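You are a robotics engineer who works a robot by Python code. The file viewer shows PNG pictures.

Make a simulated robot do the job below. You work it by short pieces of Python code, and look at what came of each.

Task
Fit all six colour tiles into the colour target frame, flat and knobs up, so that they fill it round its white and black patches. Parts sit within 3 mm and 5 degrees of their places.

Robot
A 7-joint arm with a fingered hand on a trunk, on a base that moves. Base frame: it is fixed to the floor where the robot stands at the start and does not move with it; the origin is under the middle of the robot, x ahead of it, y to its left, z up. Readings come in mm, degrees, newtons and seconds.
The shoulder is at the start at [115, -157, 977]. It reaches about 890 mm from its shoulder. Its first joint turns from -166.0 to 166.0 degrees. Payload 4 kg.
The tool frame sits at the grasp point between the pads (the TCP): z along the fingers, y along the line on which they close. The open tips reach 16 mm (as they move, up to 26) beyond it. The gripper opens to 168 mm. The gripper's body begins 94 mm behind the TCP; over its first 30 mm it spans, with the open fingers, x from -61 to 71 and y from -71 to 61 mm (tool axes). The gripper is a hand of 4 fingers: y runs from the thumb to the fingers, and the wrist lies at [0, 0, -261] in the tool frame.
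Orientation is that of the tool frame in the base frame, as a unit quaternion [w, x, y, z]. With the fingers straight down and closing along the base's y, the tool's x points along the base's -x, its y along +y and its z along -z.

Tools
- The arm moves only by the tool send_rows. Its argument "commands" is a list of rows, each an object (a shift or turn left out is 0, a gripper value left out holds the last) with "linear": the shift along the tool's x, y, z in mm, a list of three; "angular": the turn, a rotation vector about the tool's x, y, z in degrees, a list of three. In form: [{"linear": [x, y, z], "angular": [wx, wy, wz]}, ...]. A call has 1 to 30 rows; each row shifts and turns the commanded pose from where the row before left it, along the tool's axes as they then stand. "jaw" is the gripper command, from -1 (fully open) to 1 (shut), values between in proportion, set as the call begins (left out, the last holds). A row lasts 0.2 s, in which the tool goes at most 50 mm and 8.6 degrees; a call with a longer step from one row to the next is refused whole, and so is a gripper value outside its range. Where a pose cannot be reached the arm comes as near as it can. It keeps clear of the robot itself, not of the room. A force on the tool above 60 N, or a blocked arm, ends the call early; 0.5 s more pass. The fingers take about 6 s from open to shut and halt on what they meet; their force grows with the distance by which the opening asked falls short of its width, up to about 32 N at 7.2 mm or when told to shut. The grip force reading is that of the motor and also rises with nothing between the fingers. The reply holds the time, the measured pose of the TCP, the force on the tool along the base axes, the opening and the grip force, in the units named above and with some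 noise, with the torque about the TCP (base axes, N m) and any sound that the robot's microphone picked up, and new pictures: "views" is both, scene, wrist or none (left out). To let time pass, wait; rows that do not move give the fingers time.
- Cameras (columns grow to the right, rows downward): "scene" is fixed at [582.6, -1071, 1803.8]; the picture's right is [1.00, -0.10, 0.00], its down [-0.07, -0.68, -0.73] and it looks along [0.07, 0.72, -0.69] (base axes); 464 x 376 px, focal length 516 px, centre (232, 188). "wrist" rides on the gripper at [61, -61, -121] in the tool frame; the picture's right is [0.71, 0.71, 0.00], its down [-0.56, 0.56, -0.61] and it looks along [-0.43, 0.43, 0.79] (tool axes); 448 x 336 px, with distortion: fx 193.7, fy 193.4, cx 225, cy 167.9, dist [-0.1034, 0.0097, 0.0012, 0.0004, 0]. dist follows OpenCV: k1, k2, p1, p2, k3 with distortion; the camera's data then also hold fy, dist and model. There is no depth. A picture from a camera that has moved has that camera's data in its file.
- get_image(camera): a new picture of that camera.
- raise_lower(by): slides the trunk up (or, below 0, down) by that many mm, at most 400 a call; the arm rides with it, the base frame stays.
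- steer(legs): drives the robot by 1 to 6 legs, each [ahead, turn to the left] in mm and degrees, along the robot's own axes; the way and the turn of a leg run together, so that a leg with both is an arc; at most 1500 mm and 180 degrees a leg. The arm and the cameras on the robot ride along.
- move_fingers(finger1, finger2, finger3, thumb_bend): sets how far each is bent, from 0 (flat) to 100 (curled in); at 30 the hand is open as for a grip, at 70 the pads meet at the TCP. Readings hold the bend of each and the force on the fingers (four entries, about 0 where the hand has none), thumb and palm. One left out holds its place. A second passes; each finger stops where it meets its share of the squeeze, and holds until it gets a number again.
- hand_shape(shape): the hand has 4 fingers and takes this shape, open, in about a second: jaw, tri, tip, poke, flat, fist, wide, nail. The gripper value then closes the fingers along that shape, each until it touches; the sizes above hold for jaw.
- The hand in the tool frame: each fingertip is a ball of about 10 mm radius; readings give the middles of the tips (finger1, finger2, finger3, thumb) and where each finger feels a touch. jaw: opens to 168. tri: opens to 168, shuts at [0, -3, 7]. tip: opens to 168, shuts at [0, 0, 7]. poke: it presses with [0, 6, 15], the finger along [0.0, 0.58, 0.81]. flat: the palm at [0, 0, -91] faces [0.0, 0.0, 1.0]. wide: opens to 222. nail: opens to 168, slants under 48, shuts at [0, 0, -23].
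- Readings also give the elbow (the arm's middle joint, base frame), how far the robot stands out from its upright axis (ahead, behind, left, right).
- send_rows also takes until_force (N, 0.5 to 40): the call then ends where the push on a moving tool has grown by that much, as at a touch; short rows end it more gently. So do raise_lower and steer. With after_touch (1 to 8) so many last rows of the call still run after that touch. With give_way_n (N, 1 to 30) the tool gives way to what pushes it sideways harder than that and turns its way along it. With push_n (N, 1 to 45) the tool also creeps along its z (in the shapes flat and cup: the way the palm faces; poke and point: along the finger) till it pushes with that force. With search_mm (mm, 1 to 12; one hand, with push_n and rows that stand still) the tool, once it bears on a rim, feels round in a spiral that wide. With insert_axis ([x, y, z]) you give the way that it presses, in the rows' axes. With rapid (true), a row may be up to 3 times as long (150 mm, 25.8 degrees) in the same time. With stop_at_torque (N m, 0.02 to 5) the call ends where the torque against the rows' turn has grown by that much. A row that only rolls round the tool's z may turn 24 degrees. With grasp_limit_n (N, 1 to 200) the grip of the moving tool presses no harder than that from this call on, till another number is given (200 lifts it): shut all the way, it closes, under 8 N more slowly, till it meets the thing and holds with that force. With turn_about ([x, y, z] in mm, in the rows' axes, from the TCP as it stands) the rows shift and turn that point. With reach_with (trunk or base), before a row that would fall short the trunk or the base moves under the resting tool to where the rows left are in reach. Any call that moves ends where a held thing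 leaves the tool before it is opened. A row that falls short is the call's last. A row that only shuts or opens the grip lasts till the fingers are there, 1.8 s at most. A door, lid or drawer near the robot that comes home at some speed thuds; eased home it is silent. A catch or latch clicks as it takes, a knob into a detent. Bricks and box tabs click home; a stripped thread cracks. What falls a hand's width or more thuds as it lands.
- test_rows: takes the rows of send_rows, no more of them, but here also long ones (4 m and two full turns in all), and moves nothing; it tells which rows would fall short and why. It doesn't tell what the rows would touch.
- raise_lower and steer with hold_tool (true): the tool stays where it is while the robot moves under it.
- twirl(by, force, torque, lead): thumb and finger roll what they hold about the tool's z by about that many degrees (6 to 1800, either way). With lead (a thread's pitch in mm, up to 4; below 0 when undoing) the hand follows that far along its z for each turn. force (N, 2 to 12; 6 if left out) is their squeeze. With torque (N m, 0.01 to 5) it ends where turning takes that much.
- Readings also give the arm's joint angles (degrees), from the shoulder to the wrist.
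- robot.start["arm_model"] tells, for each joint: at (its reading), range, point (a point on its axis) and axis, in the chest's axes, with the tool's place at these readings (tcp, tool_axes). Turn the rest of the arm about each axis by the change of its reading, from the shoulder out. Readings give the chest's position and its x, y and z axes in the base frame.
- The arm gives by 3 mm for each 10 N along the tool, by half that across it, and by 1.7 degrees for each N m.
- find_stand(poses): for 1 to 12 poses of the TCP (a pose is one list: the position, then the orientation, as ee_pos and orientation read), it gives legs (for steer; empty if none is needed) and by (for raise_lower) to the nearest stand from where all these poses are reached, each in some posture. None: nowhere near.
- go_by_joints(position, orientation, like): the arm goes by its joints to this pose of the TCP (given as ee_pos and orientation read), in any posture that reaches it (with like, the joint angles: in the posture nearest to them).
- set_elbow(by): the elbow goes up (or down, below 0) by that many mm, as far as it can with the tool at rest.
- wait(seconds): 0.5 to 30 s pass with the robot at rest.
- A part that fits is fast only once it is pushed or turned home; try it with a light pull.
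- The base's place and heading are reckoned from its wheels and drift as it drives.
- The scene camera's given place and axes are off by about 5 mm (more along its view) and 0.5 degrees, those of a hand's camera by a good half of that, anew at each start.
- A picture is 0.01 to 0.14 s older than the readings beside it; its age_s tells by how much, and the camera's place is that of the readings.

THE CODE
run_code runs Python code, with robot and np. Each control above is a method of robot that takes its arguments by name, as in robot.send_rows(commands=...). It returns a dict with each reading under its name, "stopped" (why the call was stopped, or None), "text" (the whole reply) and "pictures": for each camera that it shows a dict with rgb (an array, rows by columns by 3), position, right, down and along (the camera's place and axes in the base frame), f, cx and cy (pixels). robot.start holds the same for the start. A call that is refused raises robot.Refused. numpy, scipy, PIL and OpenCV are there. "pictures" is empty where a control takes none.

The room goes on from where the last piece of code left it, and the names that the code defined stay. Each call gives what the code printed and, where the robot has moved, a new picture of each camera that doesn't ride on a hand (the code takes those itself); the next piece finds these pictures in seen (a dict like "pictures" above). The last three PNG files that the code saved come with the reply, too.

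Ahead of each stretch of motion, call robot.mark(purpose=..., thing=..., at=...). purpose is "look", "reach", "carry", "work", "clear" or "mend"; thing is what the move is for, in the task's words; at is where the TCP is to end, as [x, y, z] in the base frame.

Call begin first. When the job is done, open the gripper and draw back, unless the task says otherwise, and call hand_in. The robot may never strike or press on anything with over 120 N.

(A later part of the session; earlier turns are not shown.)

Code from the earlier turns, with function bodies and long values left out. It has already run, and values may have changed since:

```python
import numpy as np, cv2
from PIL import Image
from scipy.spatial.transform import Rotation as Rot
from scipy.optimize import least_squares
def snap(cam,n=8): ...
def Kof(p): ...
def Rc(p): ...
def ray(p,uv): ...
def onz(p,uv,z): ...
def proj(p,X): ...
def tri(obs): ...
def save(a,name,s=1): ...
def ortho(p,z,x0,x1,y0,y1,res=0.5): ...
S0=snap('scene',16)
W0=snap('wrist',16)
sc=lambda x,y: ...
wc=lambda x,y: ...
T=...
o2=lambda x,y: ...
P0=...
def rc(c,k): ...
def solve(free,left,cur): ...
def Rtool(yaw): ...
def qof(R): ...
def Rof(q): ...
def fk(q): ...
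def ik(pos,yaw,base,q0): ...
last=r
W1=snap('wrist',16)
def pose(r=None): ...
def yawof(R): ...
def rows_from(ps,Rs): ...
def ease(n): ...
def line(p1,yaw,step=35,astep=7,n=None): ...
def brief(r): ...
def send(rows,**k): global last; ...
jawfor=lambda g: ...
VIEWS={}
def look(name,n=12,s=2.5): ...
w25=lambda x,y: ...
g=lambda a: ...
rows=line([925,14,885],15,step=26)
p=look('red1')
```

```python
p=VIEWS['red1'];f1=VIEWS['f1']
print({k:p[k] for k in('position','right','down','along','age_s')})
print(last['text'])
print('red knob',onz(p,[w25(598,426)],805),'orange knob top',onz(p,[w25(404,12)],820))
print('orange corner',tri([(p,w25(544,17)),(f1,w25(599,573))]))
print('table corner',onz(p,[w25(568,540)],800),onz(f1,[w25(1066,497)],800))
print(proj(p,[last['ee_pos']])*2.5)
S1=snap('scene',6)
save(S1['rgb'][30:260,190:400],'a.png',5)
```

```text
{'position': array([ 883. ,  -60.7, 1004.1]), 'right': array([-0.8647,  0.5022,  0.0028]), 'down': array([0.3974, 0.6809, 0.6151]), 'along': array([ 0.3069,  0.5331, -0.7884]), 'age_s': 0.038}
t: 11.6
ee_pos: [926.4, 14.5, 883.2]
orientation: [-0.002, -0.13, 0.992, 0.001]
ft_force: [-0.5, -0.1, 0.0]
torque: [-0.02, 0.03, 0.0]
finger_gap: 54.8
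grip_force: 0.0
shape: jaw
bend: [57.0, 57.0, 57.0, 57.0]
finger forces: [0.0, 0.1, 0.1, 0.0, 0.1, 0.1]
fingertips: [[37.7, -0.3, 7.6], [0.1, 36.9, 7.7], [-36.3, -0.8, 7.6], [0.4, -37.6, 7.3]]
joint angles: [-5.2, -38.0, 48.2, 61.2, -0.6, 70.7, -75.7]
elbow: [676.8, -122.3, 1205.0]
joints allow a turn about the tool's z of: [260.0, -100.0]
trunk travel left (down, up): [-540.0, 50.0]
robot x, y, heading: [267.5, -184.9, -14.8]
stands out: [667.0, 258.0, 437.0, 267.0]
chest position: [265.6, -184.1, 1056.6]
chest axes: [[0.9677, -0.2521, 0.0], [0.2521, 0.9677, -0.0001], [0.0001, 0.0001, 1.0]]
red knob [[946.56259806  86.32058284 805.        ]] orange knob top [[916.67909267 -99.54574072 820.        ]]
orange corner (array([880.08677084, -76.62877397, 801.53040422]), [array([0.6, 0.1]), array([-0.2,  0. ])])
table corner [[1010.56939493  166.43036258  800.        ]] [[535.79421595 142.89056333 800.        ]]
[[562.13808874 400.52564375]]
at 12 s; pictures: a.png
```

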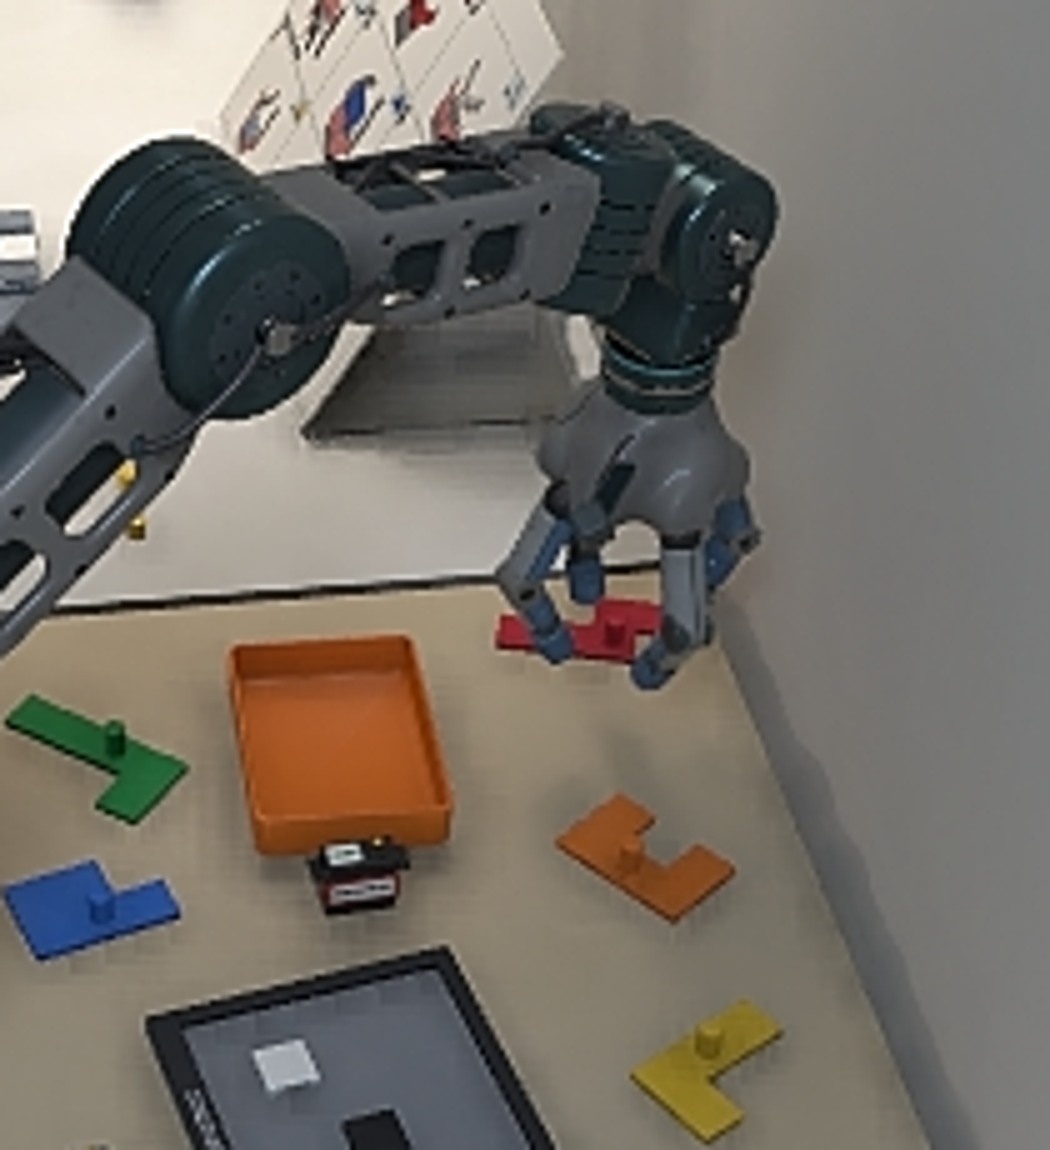

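```python
print('door bottom',onz(W1,[w25(0,88),w25(120,138),w25(238,188)],0).round())
print('wall W0',onz(W0,[w25(975,410),w25(1118,357)],0).round())
S2=snap('scene',8)
print(np.abs(S2['rgb']-S1['rgb'])[145:170,285:330].max())
save(np.hstack([ortho(S0,803,520,1060,-450,200,1),ortho(S2,803,520,1060,-450,200,1)]),'a.png')
p2=snap('wrist',12)
print(p2['position'],np.abs(p2['rgb']-p['rgb'])[140:205,205:300].mean())
save(g(p2['rgb'][135:210,200:305]),'w.png',10)
save(g(p2['rgb'][0:80,105:225]),'b.png',8)
```

```text
door bottom [[ 1112. -1838.     0.]
 [ 1100. -1492.     0.]
 [ 1086. -1171.     0.]]
wall W0 [[ -65. 1340.    0.]
 [-573. 1514.    0.]]
1.6666666666666643
[ 883.   -60.7 1004.1] 1.8021952316689158
at 12 s; pictures: a.png, w.png, b.png
```

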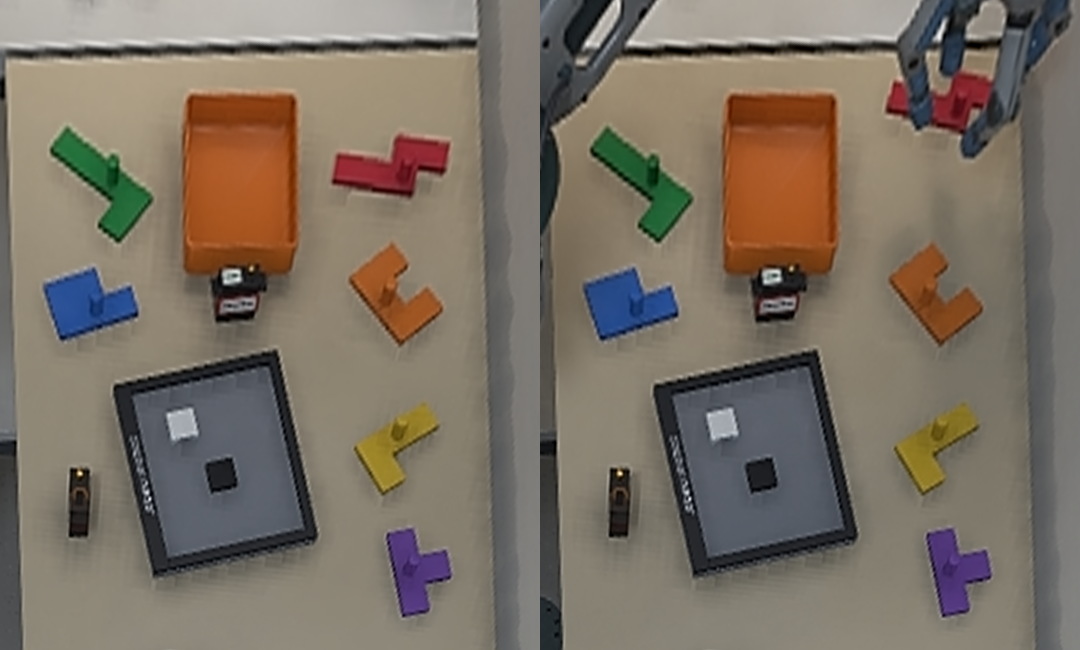

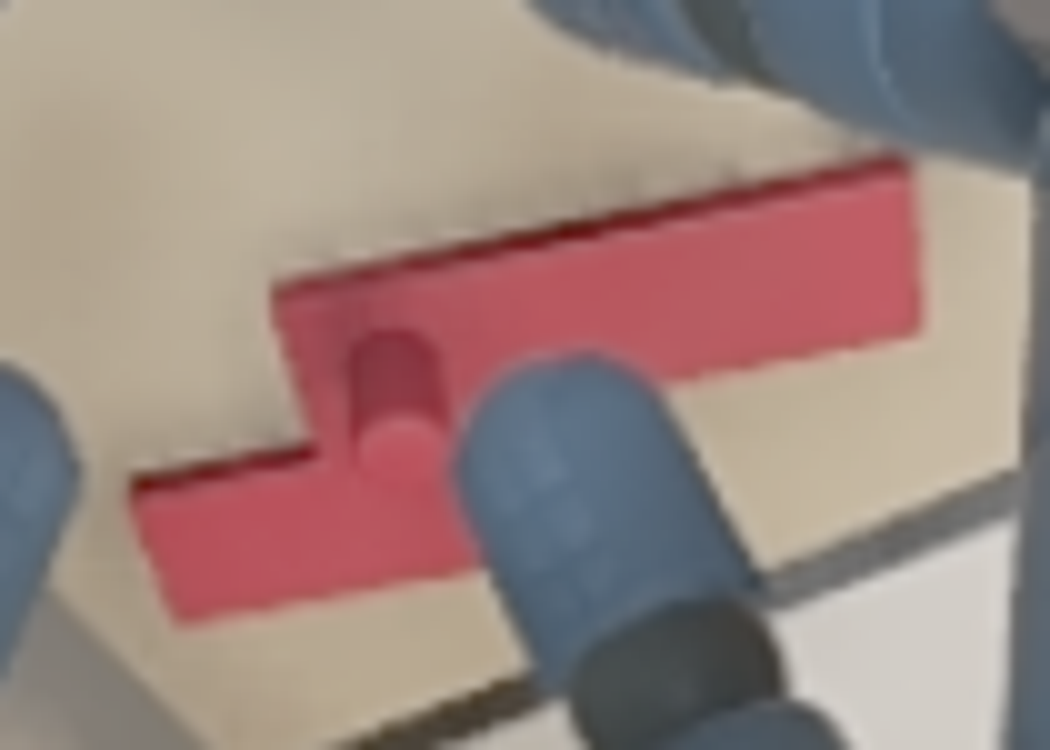

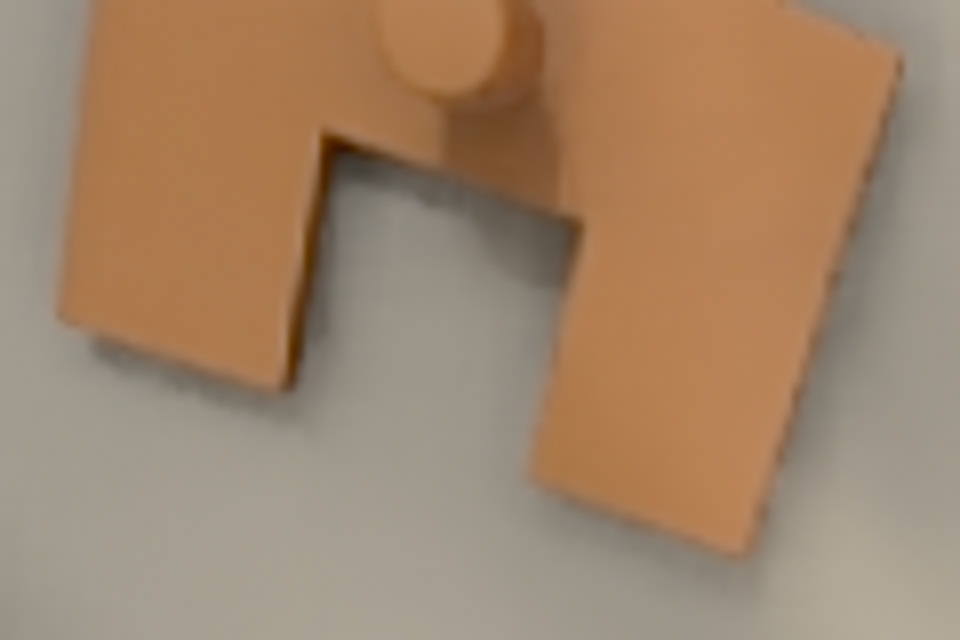

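```python
from scipy.ndimage import map_coordinates, gaussian_filter1d
VIEWS['red1']['rgb']=(VIEWS['red1']['rgb']+p2['rgb'])/2
def outline(cells):
    E={}
    for (i,j) in cells:
        for (a,b,nb) in [((i,j),(i+1,j),(i,j-1)),((i+1,j),(i+1,j+1),(i+1,j)),((i+1,j+1),(i,j+1),(i,j+1)),((i,j+1),(i,j),(i-1,j))]:
            if nb not in cells:E[a]=b
    s=min(E);pts=[s]
    while E[pts[-1]]!=s:pts.append(E[pts[-1]])
    pts=np.array(pts,float)-.5;d1=pts-np.roll(pts,1,0);d2=np.roll(pts,-1,0)-pts
    k=np.abs(d1-d2).sum(1)>0;nr=lambda d:np.c_[d[:,1],-d[:,0]]
    return pts[k],(nr(d1)+nr(d2))[k]
OUT={n:outline(T[n]) for n in T};OUT['sq']=outline([(0,0)])
def poly(n,c,gp): return OUT[n][0]*c-OUT[n][1]*gp
def mkmask(polys):
    m=np.zeros((840,1120),np.uint8)
    for q in polys: cv2.fillPoly(m,[np.array(q,np.int32)],1)
    return cv2.dilate(cv2.resize(m,(448,336),interpolation=cv2.INTER_NEAREST),np.ones((5,5),np.uint8))>0
body=[(130,840),(150,730),(205,670),(210,590),(400,580),(420,660),(520,655),(560,610),(680,588),(900,570),(945,650),(1020,840)]
M168=mkmask([body,[(200,630),(160,350),(195,270),(250,150),(290,128),(330,145),(348,185),(330,340),(350,400),(390,580)],[(378,520),(405,498),(433,520),(445,660),(385,660)],[(700,520),(730,498),(757,520),(765,600),(703,600)],[(762,580),(790,410),(806,330),(803,270),(785,180),(800,140),(850,127),(885,165),(935,250),(978,360),(950,620)]])
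M55=mkmask([body,[(210,600),(228,360),(275,275),(320,258),(370,280),(470,273),(500,290),(510,315),(495,345),(385,385),(400,580)],[(400,570),(445,475),(470,432),(500,425),(520,450),(515,480),(470,590),(460,660),(400,660)],[(612,450),(630,427),(660,430),(690,480),(750,580),(750,600),(670,600),(618,480)],[(750,580),(760,385),(640,345),(622,315),(635,285),(660,274),(770,280),(820,258),(860,270),(908,360),(932,590)]])
VIEWS['w1']['mask']=M168;VIEWS['f1']['mask']=M168;VIEWS['red1']['mask']=M55
PAR={};PRI={}
def setp(k,v,s=None):
    PAR[k]=np.atleast_1d(np.array(v,float))
    if s is not None: PRI[k]=(PAR[k].copy(),np.broadcast_to(np.array(s,float),PAR[k].shape))
setp('c',28.2,2);setp('gap',.5,1);setp('th',4,2);setp('zt',799,10);setp('tilt',[0,0],.1)
setp('he',np.zeros(6),[3,3,3,.3,.3,.3])
setp('F',[749,-264,12.6]);setp('fl',3,1.5);setp('rim',4,2);setp('mar',.5,2);setp('rw',[10,20],5);setp('pg',.5,1);setp('ph',4,2)
for n in T: setp(n,np.array(P0[n])+[12,7,0])
setp('red',[946,86,-15])
def cam(vn,P):
    p=VIEWS[vn]
    if 'R0' not in p:p['R0']=Rc(p)
    R=p['R0'];d=P['he'];e=P.get('v_'+vn,np.zeros(6))
    pos=p['position']+R@d[:3]+e[:3];R=Rot.from_rotvec(np.radians(e[3:])).as_matrix()@R@Rot.from_rotvec(np.radians(d[3:])).as_matrix()
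    q={k:p[k] for k in('f','fy','cx','cy','dist','rgb') if k in p};q.update(position=pos,right=R[:,0],down=R[:,1],along=R[:,2]);return q
def R2(a):a=np.radians(a);return np.array([[np.cos(a),-np.sin(a)],[np.sin(a),np.cos(a)]])
def prisms(o,P):
    # list of (top polygon, bottom polygon); material lies left of each edge
    c=P['c'][0];zt=P['zt'][0]
    def up(xy,z): return np.c_[xy,z+(xy-[750,-260])@np.radians(P['tilt'])]
    if o=='frame':
        F=P['F'];tr=lambda q:np.array(q)@R2(F[2]).T+F[:2];zf=zt+P['fl'][0];zr=zf+P['rim'][0]
        a=2.5*c+P['mar'][0];b=3*c+P['mar'][0];w,wl=P['rw']
        ou=tr([(-a-wl,-b-w),(a+w,-b-w),(a+w,b+w),(-a-wl,b+w)]);inn=tr([(-a,-b),(-a,b),(a,b),(a,-b)])
        sq=poly('sq',c,P['pg'][0]);wh=tr(sq+np.array([-1,1.5])*c);bl=tr(sq+np.array([0,-.5])*c);zp=zf+P['ph'][0]
        return [(up(ou,zr),up(ou,zt)),(up(inn,zr),up(inn,zf)),(up(wh,zp),up(wh,zf)),(up(bl,zp),up(bl,zf))]
    n=o.split('_')[0];q=poly(n,c,P['gap'][0]);v=P[o];th=P['th'][0]
    if len(v)==3:
        q=q@R2(v[2]).T+v[:2];z=zt+(P['fl'][0] if '_in' in o else 0);return [(up(q,z+th),up(q,z))]
    R=Rot.from_rotvec(np.radians([v[4],v[5],0]))*Rot.from_euler('z',v[2],degrees=True);t=np.array([v[0],v[1],v[3]])
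    return [(R.apply(np.c_[q,np.zeros(len(q))])+t,R.apply(np.c_[q,np.full(len(q),-th)])+t)]
def samp(im,uv): return np.stack([map_coordinates(im[...,k],[uv[...,1],uv[...,0]],order=3,prefilter=False,mode='nearest') for k in range(3)],-1)
from scipy.ndimage import spline_filter
def measure(vn,o,rng=3,extra=None):
    V=VIEWS[vn];q=cam(vn,PAR);out=[]
    if 'sp' not in V: V['sp']=np.stack([spline_filter(V['rgb'][...,k]) for k in range(3)],-1)
    mask=V['mask'] if extra is None else V['mask']|extra
    ss=np.arange(-rng-2.5,rng+2.51,.1)
    for ip,(top,bot) in enumerate(prisms(o,PAR)):
        for i in range(len(top)):
            j=(i+1)%len(top);d=top[j]-top[i];L=np.linalg.norm(d);no=np.array([d[1],-d[0],0])/L
            lv=int((q['position']-top[i])@no>0);E=(top,bot)[lv]
            if min((E[[i,j]]-q['position'])@q['along'])<30: continue
            Lp=np.linalg.norm(np.diff(proj(q,E[[i,j]]),axis=0))
            if Lp<7:continue
            for t in np.linspace(3/Lp,1-3/Lp,max(2,min(40,int(Lp/3.5)))):
                X=E[i]+(E[j]-E[i])*t;u,u2,u3=proj(q,[X,X+d/L,X+no])
                if not(4<u[0]<443 and 4<u[1]<331) or mask[int(u[1]+.5),int(u[0]+.5)]:continue
                tg=(u2-u)/np.linalg.norm(u2-u);nn=np.array([tg[1],-tg[0]]);nn*=np.sign(nn@(u3-u))
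                pr=samp(V['sp'],u+ss[:,None,None]*nn+np.array([-1,0,1])[None,:,None]*tg).mean(1)
                if o=='frame':
                    f=pr.mean(1)*(-1 if ip==2 else 1);f=f/60
                else:
                    A=pr[:8].mean(0);C=pr[-8:].mean(0)
                    if (A.max()-A.min())/A.max()<.4:continue
                    A/=np.linalg.norm(A);w=C-(C@A)*A
                    if np.linalg.norm(w)<12:continue
                    f=pr@w/(w@w)
                gr=gaussian_filter1d(f,4,order=1)*10;gr[np.abs(ss)>rng]=-9;k=gr.argmax()
                if gr[k]<.1 or abs(ss[k])>rng-.15:continue
                out.append((ip,i,lv,t,*(u+ss[k]*nn),*nn))
    return np.array(out).reshape(-1,8)
def eres(vn,o,m,P,q=None):
    if not len(m):return np.zeros(0)
    q=q or cam(vn,P);X=np.zeros((len(m),3))
    for ip,pb in enumerate(prisms(o,P)):
        k=m[:,0]==ip;E=np.array(pb);i=m[k,1].astype(int);lv=m[k,2].astype(int);t=m[k,3:4]
        X[k]=E[lv,i]*(1-t)+E[lv,(i+1)%E.shape[1]]*t
    return ((proj(q,X)-m[:,4:6])*m[:,6:8]).sum(1)
MEAS={};EXTRA=[]
def fit(pairs,keys,show=True,sig=.3,extra=()):
    sz=[len(PAR[k]) for k in keys];x0=np.concatenate([PAR[k] for k in keys])
    def un(x):
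        P=dict(PAR);P.update(zip(keys,np.split(x+x0,np.cumsum(sz)[:-1])));return P
    def f(x):
        P=un(x);cs={v:cam(v,P) for v in {v for v,_ in pairs}}
        e=np.concatenate([eres(v,o,MEAS[v,o],P,cs[v]) for v,o in pairs])/sig
        e=np.sign(e)*np.sqrt(np.log1p(e*e))*.7
        return np.concatenate([e]+[(P[k]-PRI[k][0])/PRI[k][1] for k in keys if k in PRI]+[np.atleast_1d(h(P)) for h in extra])
    r=least_squares(f,np.zeros(len(x0)),method='lm',max_nfev=60*len(x0));PAR.update(un(r.x))
    sd=np.split(np.sqrt(np.diag(np.linalg.pinv(r.jac.T@r.jac))),np.cumsum(sz)[:-1])
    if show:
        for k,s in zip(keys,sd):print(k,PAR[k].round(2),'+-',s.round(2))
        print({v+':'+o:(len(MEAS[v,o]),round(float(np.median(np.abs(eres(v,o,MEAS[v,o],PAR)))),2)) for v,o in pairs if len(MEAS[v,o])})
def draw(vn,objs,name,box=None,s=4):
    q=cam(vn,PAR);im=cv2.resize(g(q['rgb']).astype(np.uint8),None,fx=s,fy=s,interpolation=cv2.INTER_CUBIC);allp=[]
    for o in objs:
        for top,bot in prisms(o,PAR):
            for E,col in((top,(0,255,0)),):
                X=np.concatenate([np.linspace(E[i],E[(i+1)%len(E)],12) for i in range(len(E))]);u=(proj(q,X)+.5)*s-.5;allp.append(u)
                cv2.polylines(im,[(u*16).astype(np.int32)],True,col,1,cv2.LINE_AA,4)
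        for m in MEAS.get((vn,o),[]):cv2.circle(im,tuple((((m[4:6]+.5)*s-.5)*16).astype(int).tolist()),24,(255,255,0),-1,cv2.LINE_AA,4)
    a=np.concatenate(allp);lo=np.maximum(a.min(0)-40,0).astype(int);hi=(a.max(0)+40).astype(int)
    Image.fromarray(im[lo[1]:hi[1],lo[0]:hi[0]]).save(name)
PAIRS=[('w1','frame'),('f1','frame'),('w1','purple'),('w1','yellow'),('f1','yellow'),('f1','orange'),('red1','orange'),('red1','red')]
for v in VIEWS:setp('v_'+v,np.zeros(6),[.4,.4,.4,.08,.08,.08])
for rng in (4,3,2):
    for v,o in PAIRS:MEAS[v,o]=measure(v,o,rng)
    fit(PAIRS,['F','purple','yellow','orange','red','zt','c'],show=False,sig=1)
GLOB=['c','gap','th','zt','tilt','he','F','fl','rim','mar','rw','pg','ph']
for it in range(2):
    for v,o in PAIRS:MEAS[v,o]=measure(v,o,1.6)
    fit(PAIRS,GLOB+['purple','yellow','orange','red']+['v_'+v for v in VIEWS],show=it)
draw('f1',['frame','orange','yellow'],'a.png');draw('red1',['red','orange'],'b.png');draw('w1',['frame','purple','yellow'],'c.png',s=6)
```

```text
code13:104: RuntimeWarning: invalid value encountered in sqrt
  sd=np.split(np.sqrt(np.diag(np.linalg.pinv(r.jac.T@r.jac))),np.cumsum(sz)[:-1])
c [27.9] +- [0.14]
gap [0.11] +- [0.11]
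th [3.28] +- [0.42]
zt [802.06] +- [2.99]
tilt [-0.03 -0.06] +- [0.09 0.09]
he [-0.58  0.06  0.57 -0.07  0.27  0.23] +- [2.84 2.8  2.83 0.11 0.12 0.15]
F [ 748.09 -264.35   12.53] +- [2.91 2.83 0.16]
fl [5.25] +- [0.78]
rim [4.25] +- [0.31]
mar [0.96] +- [0.32]
rw [10.1  16.03] +- [0.17 0.2 ]
pg [0.43] +- [0.23]
ph [4.35] +- [0.63]
purple [ 959.1  -463.88 -347.88] +- [nan  0.  0.]
yellow [ 926.75 -233.34   30.07] +- [3.22 3.11 1.19]
orange [916.38 -99.29 -51.19] +- [3.   2.9  0.24]
red [946.65  87.53 -15.84] +- [2.99 2.9  0.31]
v_w1 [-0.21 -0.09  0.09 -0.   -0.01  0.06] +- [0.39 0.39 0.39 0.07 0.07 0.07]
v_f1 [ 0.4   0.17 -0.2   0.03  0.   -0.06] +- [0.36 0.36 0.37 0.07 0.07 0.07]
v_red1 [-0.18 -0.09  0.11 -0.01  0.02 -0.01] +- [0.39 0.39 0.39 0.07 0.08 0.08]
{'w1:frame': (122, 0.1), 'f1:frame': (293, 0.09), 'w1:yellow': (14, 0.24), 'f1:yellow': (13, 0.09), 'f1:orange': (21, 0.14), 'red1:orange': (72, 0.17), 'red1:red': (49, 0.1)}
at 12 s; pictures: a.png, b.png, c.png
```

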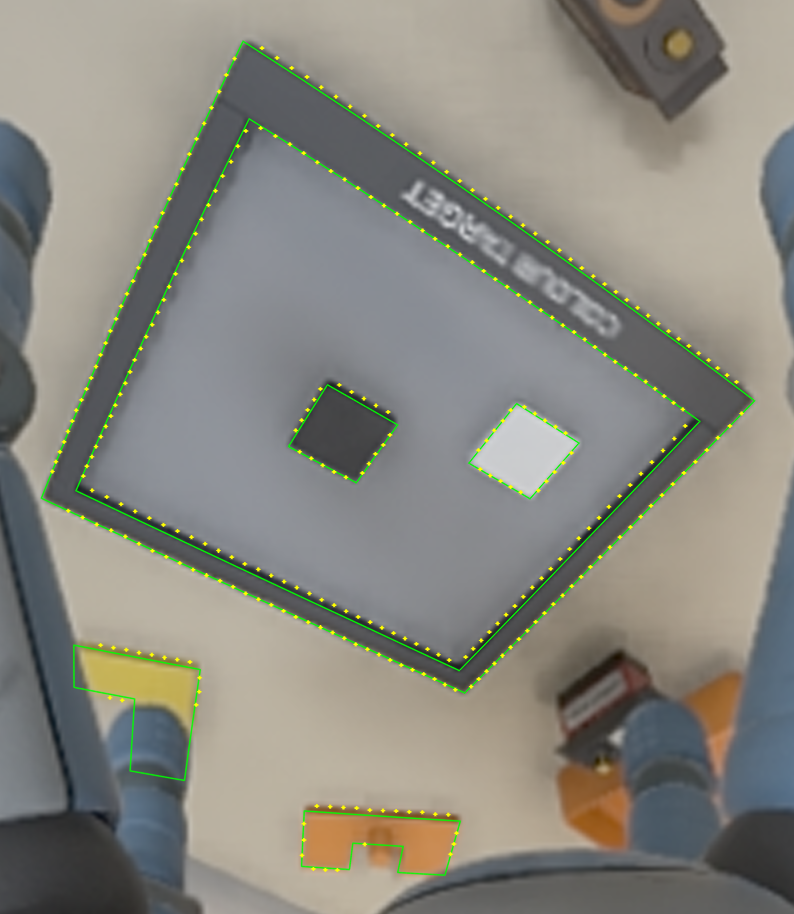

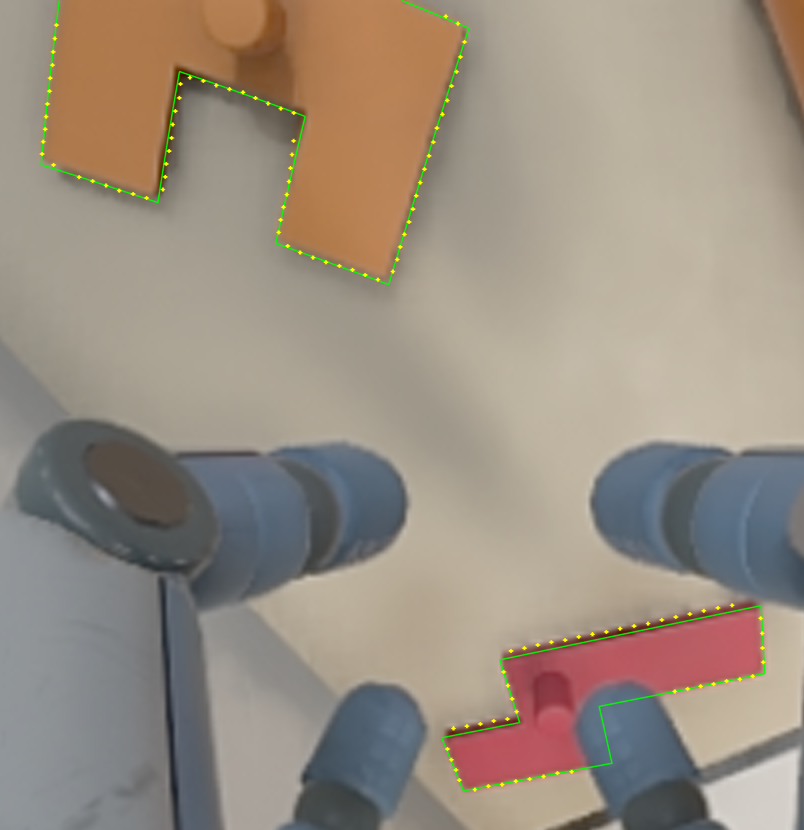

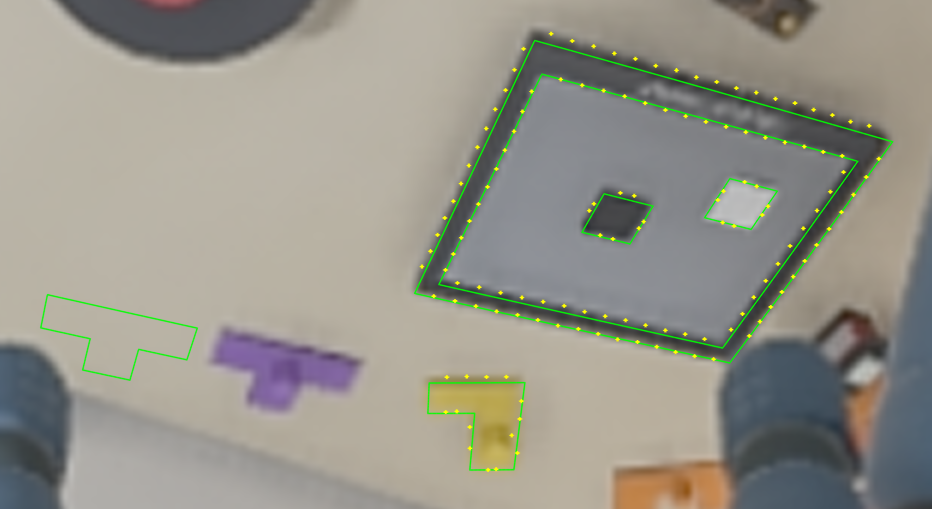

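```python
setp('purple',[*onz(cam('w1',PAR),[w25(521,512)],806)[0,:2],11])
for rng in(3,2,1.6):
    MEAS['w1','purple']=measure('w1','purple',rng);fit([('w1','purple')],['purple'],show=rng<2)
# nominal tool pose from the camera's data
CP=np.array([61.,-61.,-121.]);a_=np.radians(37.9)
CR=np.array([[.70711,.70711,0],[-.70711*np.cos(a_),.70711*np.cos(a_),-np.sin(a_)],[-.70711*np.sin(a_),.70711*np.sin(a_),np.cos(a_)]]).T
def tool(vn):
    p=VIEWS[vn];R=Rc(p)@CR.T;return p['position']-R@CP,Rot.from_matrix(R)
for v in VIEWS: print(v,tool(v)[0].round(2),VIEWS[v]['r']['ee_pos'],yawof(tool(v)[1]))
q=cam('red1',PAR)
for z in(818,820,822,824,826): print(z,onz(q,[(200+40.3-.45,135+45-.45)],z)[0,:2].round(1),onz(q,[(105+442/8-.44,30/8-.44)],z)[0,:2].round(1),np.linalg.norm(np.diff(onz(q,[(105+378/8,3),(105+506/8,3)],z),axis=0)))
ims=[]
for vn in('red1','f1'):
    q=cam(vn,PAR);P,R=tool(vn);s=5;im=cv2.resize(g(q['rgb']).astype(np.uint8),None,fx=s,fy=s,interpolation=cv2.INTER_CUBIC)
    for t in VIEWS[vn]['r']['fingertips']:
        C=P+R.apply(t);d=C-q['position'];d/=np.linalg.norm(d);a=np.cross(d,[0,0,1]);a/=np.linalg.norm(a);b=np.cross(d,a);th=np.linspace(0,6.283,40)[:,None]
        u=(proj(q,C+10*(np.cos(th)*a+np.sin(th)*b))+.5)*s-.5;cv2.polylines(im,[(u*16).astype(np.int32)],True,(0,255,0),1,cv2.LINE_AA,4)
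    ims.append(im)
Image.fromarray(ims[0][500:1050,800:1450]).resize((1300,1100)).save('a.png');Image.fromarray(ims[1][220:1200,430:1850]).save('b.png')
```

```text
purple [ 936.5  -360.93   11.53] +- [7.799910e+03 3.854121e+04 2.620000e+00]
{'w1:purple': (11, 0.07)}
w1 [ 549.32 -533.48 1128.49] [549.7, -533.2, 1129.4] -14.620511394866256
f1 [ 709.31 -291.68  925.62] [710.2, -292.2, 925.9] 0.32894716188380213
red1 [926.09  14.19 883.19] [926.4, 14.5, 883.2] 14.85595935204657
818 [948.2  91.8] [ 917.  -100.4] 12.616957352280734
820 [947.5  90.1] [ 916.6 -100. ] 12.481142342394195
822 [946.8  88.5] [916.3 -99.6] 12.345327332507772
824 [946.1  86.8] [915.9 -99.2] 12.209512322621327
826 [945.4  85.2] [915.5 -98.7] 12.07369731273481
at 12 s; pictures: a.png, b.png
```

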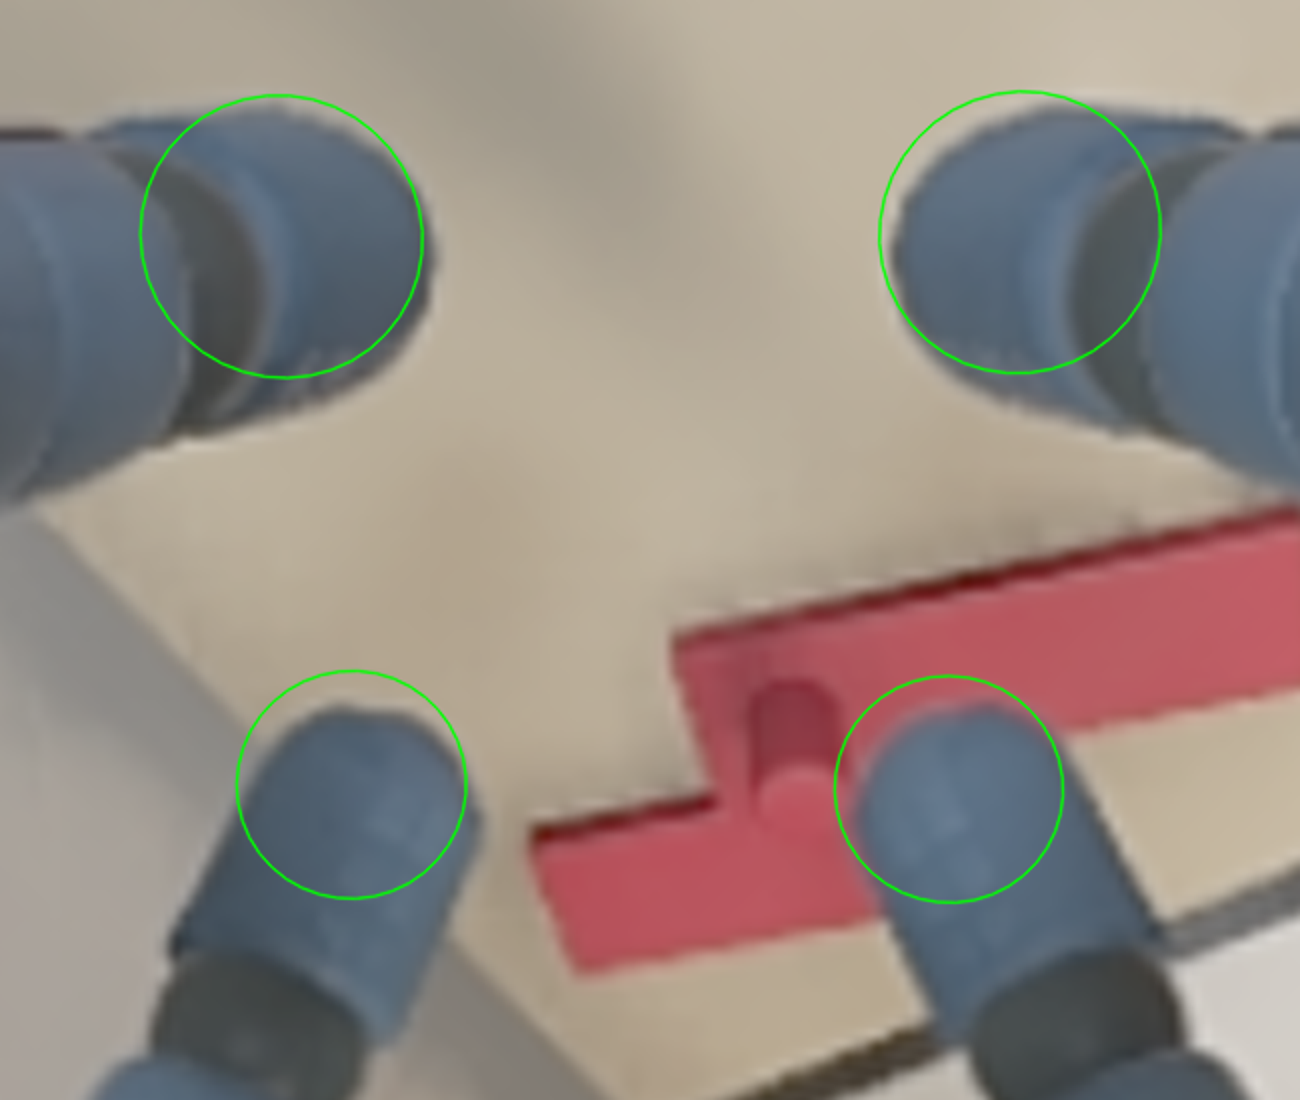

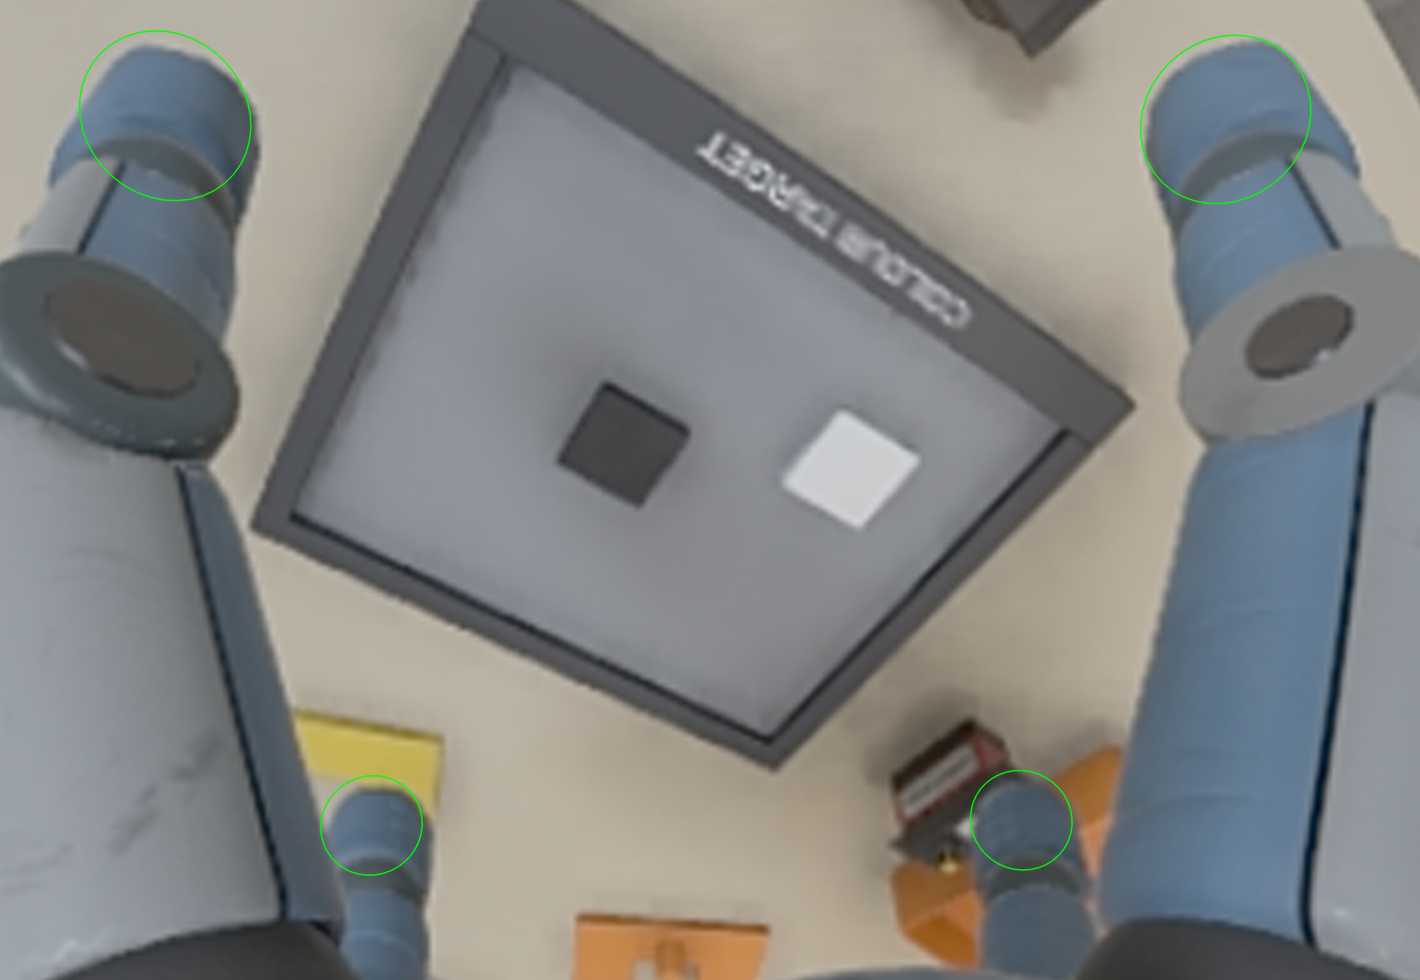

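```python
TIPS=[('red1',np.array([(1034,250),(970,818),(366,818),(295,253)])/10+[160,100]-.45),('f1',np.array([(1231,125),(1026,830),(377,836),(170,130)])/5+[86,44]-.4)]
TIPW={vn:tool(vn)[0]+tool(vn)[1].apply(VIEWS[vn]['r']['fingertips']) for vn,_ in TIPS}
def tipres(P): return np.concatenate([(proj(cam(vn,{'he':P['he']}),TIPW[vn])-u).ravel()/1.3 for vn,u in TIPS])
PRI['c']=(np.array([28.]),np.array([.1]));PRI['th']=(np.array([4.]),np.array([.5]))
def refit(show=True,ex=()):
    objs=sorted({o for v,o in PAIRS if o!='frame'});vs=sorted({v for v,o in PAIRS})
    fit(PAIRS,GLOB+objs+['v_'+v for v in vs],extra=[tipres]+list(ex),show=show)
PAIRS.remove(('w1','purple'))
refit()
rows=line([*PAR['red'][:2],853],45,step=20,astep=7)
print(len(rows),robot.test_rows(commands=rows)['text'])
robot.mark(purpose='reach',thing='red colour tile',at=[*map(float,PAR['red'][:2]),824])
send(rows)
p=look('red2');p['mask']=M55
```

```text
c [27.98] +- [0.08]
gap [0.17] +- [0.1]
th [3.59] +- [0.32]
zt [799.59] +- [0.93]
tilt [-0.05 -0.07] +- [0.09 0.08]
he [-1.59 -1.61  1.81 -0.04  0.25  0.3 ] +- [0.46 0.46 0.75 0.1  0.1  0.12]
F [ 748.42 -265.42   12.46] +- [0.67 0.63 0.11]
fl [5.26] +- [0.77]
rim [4.25] +- [0.31]
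mar [0.85] +- [0.27]
rw [10.11 16.06] +- [0.16 0.19]
pg [0.44] +- [0.22]
ph [4.37] +- [0.62]
orange [ 916.94 -100.43  -51.26] +- [0.64 0.65 0.22]
red [947.54  86.74 -15.92] +- [0.76 0.94 0.28]
yellow [ 927.25 -234.57   30.02] +- [0.93 0.85 1.19]
v_f1 [ 0.36  0.2  -0.25  0.03  0.01 -0.05] +- [0.36 0.36 0.36 0.07 0.06 0.07]
v_red1 [-0.14 -0.12  0.14 -0.01  0.01 -0.01] +- [0.39 0.39 0.38 0.07 0.08 0.08]
v_w1 [-0.23 -0.09  0.11  0.   -0.01  0.07] +- [0.38 0.38 0.39 0.07 0.07 0.07]
{'w1:frame': (122, 0.1), 'f1:frame': (293, 0.09), 'w1:yellow': (14, 0.25), 'f1:yellow': (13, 0.1), 'f1:orange': (21, 0.12), 'red1:orange': (72, 0.18), 'red1:red': (49, 0.07)}
7 every row is in reach
fingertips at the last pose, as now bent (base frame): [[921.0, 60.0, 846.0], [921.0, 113.0, 846.0], [973.0, 113.0, 846.0], [973.0, 60.0, 846.0]]
{'stopped': None, 't': 13.4, 'ee_pos': [948.2, 88.1, 851.6], 'orientation': [0.0, -0.384, 0.923, 0.002], 'ft_force': [-0.9, 0.0, 0.2], 'torque': [0.03, 0.03, 0.03], 'finger_gap': 54.8, 'grip_force': 0.1, 'finger forces': [0.0, 0.1, 0.0, 0.1, 0.0, 0.1], 'fingertips': [[37.7, -0.3, 7.6], [0.1, 36.9, 7.7], [-36.3, -0.8, 7.6], [0.4, -37.6, 7.3]], 'joint angles': [-18.1, -27.4, 62.5, 41.2, -1.0, 76.3, -103.4], 'chest position': [265.7, -184.2, 1056.6]} yaw 45.18
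at 13 s; pictures: scene, w.png
```

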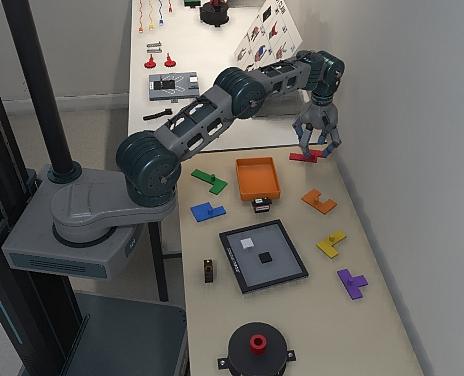

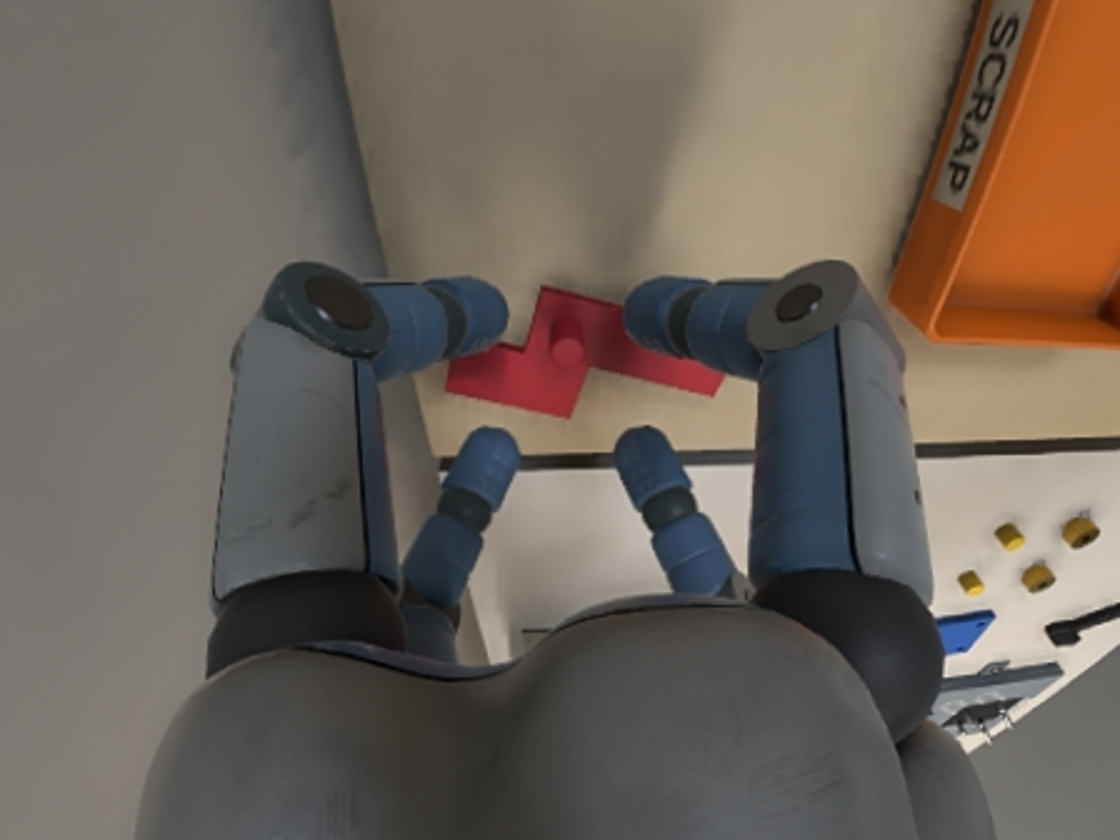

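```python
def addview(vn,objs,mask=None,first=None):
    if mask is not None:VIEWS[vn]['mask']=mask
    setp('v_'+vn,np.zeros(6),[.4,.4,.4,.08,.08,.08])
    for rng in(3,2,1.6):
        for o in objs:MEAS[vn,o]=measure(vn,o,rng)
        fit([(vn,o) for o in objs],['v_'+vn]+(first or []),show=False,sig=.3 if rng<2 else .7)
    for o in objs:
        if (vn,o) not in PAIRS and len(MEAS[vn,o])>5:PAIRS.append((vn,o))
addview('red2',['red']);refit();draw('red2',['red'],'a.png',s=7)
print(tool('red2')[0],yawof(tool('red2')[1]))
```

```text
c [27.98] +- [0.07]
gap [0.27] +- [0.09]
th [3.7] +- [0.31]
zt [799.78] +- [0.9]
tilt [-0.05 -0.07] +- [0.09 0.08]
he [-1.64 -1.69  1.67 -0.06  0.28  0.28] +- [0.45 0.45 0.73 0.09 0.09 0.12]
F [ 748.31 -265.35   12.5 ] +- [0.65 0.6  0.11]
fl [5.25] +- [0.77]
rim [4.25] +- [0.31]
mar [0.84] +- [0.27]
rw [10.11 16.05] +- [0.16 0.18]
pg [0.44] +- [0.22]
ph [4.36] +- [0.62]
orange [ 916.72 -100.27  -51.23] +- [0.56 0.58 0.22]
red [947.1   86.73 -15.74] +- [0.53 0.67 0.2 ]
yellow [ 927.   -234.39   30.01] +- [0.9  0.82 1.21]
v_f1 [ 0.35  0.23 -0.22  0.03  0.01 -0.05] +- [0.36 0.36 0.36 0.06 0.06 0.07]
v_red1 [-0.29 -0.05  0.12  0.    0.02  0.03] +- [0.34 0.34 0.34 0.07 0.07 0.07]
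v_red2 [ 0.15 -0.08  0.   -0.01 -0.   -0.02] +- [0.35 0.35 0.35 0.07 0.07 0.08]
v_w1 [-0.21 -0.1   0.1  -0.01 -0.01  0.06] +- [0.38 0.38 0.39 0.07 0.07 0.07]
{'w1:frame': (122, 0.1), 'f1:frame': (293, 0.09), 'w1:yellow': (14, 0.25), 'f1:yellow': (13, 0.1), 'f1:orange': (21, 0.12), 'red1:orange': (72, 0.21), 'red1:red': (49, 0.1), 'red2:red': (55, 0.09)}
[947.58803553  86.55093664 852.61970286] 45.27961645748878
at 13 s; pictures: a.png
```

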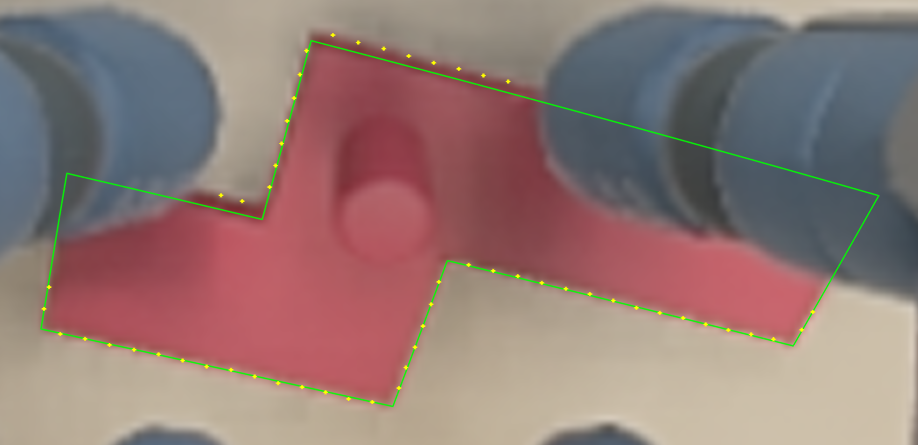

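```python
def pose(r=None):
    p=robot.get_image(camera='wrist')['pictures']['wrist'];R=Rc(p)@CR.T
    return p['position']-R@CP,Rot.from_matrix(R)
STILL={'linear':[0,0,0],'angular':[0,0,0]}
tg=[*PAR['red'][:2],823.8]
send(line(tg,45,n=5),jaw=jawfor(28))
P,R=pose();print(P,yawof(R))
if np.linalg.norm(P-tg)<1.6 and not last['stopped'] and abs(last['ft_force'][2])<2:
    send([STILL],jaw=1,grasp_limit_n=12)
print(last['text'])
p=look('red3');print(tool('red3')[0],yawof(tool('red3')[1]))
save(g(p['rgb'][90:230,130:320]),'a.png',6)
```

```text
{'stopped': None, 't': 14.9, 'ee_pos': [945.9, 86.2, 823.7], 'orientation': [-0.002, -0.38, 0.925, -0.002], 'ft_force': [0.1, -0.3, 0.8], 'torque': [0.0, -0.05, -0.04], 'finger_gap': 28.5, 'grip_force': 0.1, 'finger forces': [0.1, 0.1, 0.1, 0.1, 0.1, 0.0], 'fingertips': [[23.9, 0.7, 6.5], [0.1, 23.0, 7.9], [-23.0, 0.3, 6.5], [-0.3, -23.5, 5.9]], 'joint angles': [-17.8, -28.2, 64.8, 42.4, 0.5, 73.0, -103.8], 'chest position': [265.3, -184.2, 1056.6]} yaw 44.67
[945.51084718  85.80453092 824.50083742] 44.568580676909114
t: 14.9
ee_pos: [945.9, 86.2, 823.7]
orientation: [-0.002, -0.38, 0.925, -0.002]
ft_force: [0.1, -0.3, 0.8]
torque: [0.0, -0.05, -0.04]
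finger_gap: 28.5
grip_force: 0.1
shape: jaw
bend: [63.0, 64.0, 63.0, 63.0]
finger forces: [0.1, 0.1, 0.1, 0.1, 0.1, 0.0]
fingertips: [[23.9, 0.7, 6.5], [0.1, 23.0, 7.9], [-23.0, 0.3, 6.5], [-0.3, -23.5, 5.9]]
joint angles: [-17.8, -28.2, 64.8, 42.4, 0.5, 73.0, -103.8]
elbow: [703.1, -59.9, 1135.0]
joints allow a turn about the tool's z of: [280.0, -70.0]
trunk travel left (down, up): [-540.0, 50.0]
robot x, y, heading: [267.5, -184.9, -14.8]
stands out: [659.0, 258.0, 503.0, 267.0]
chest position: [265.3, -184.2, 1056.6]
chest axes: [[0.9677, -0.2521, 0.0002], [0.2521, 0.9677, 0.0001], [-0.0002, 0.0, 1.0]]
[945.51084718  85.80453092 824.50083742] 44.56858067690911
at 15 s; pictures: scene, w.png, a.png
```

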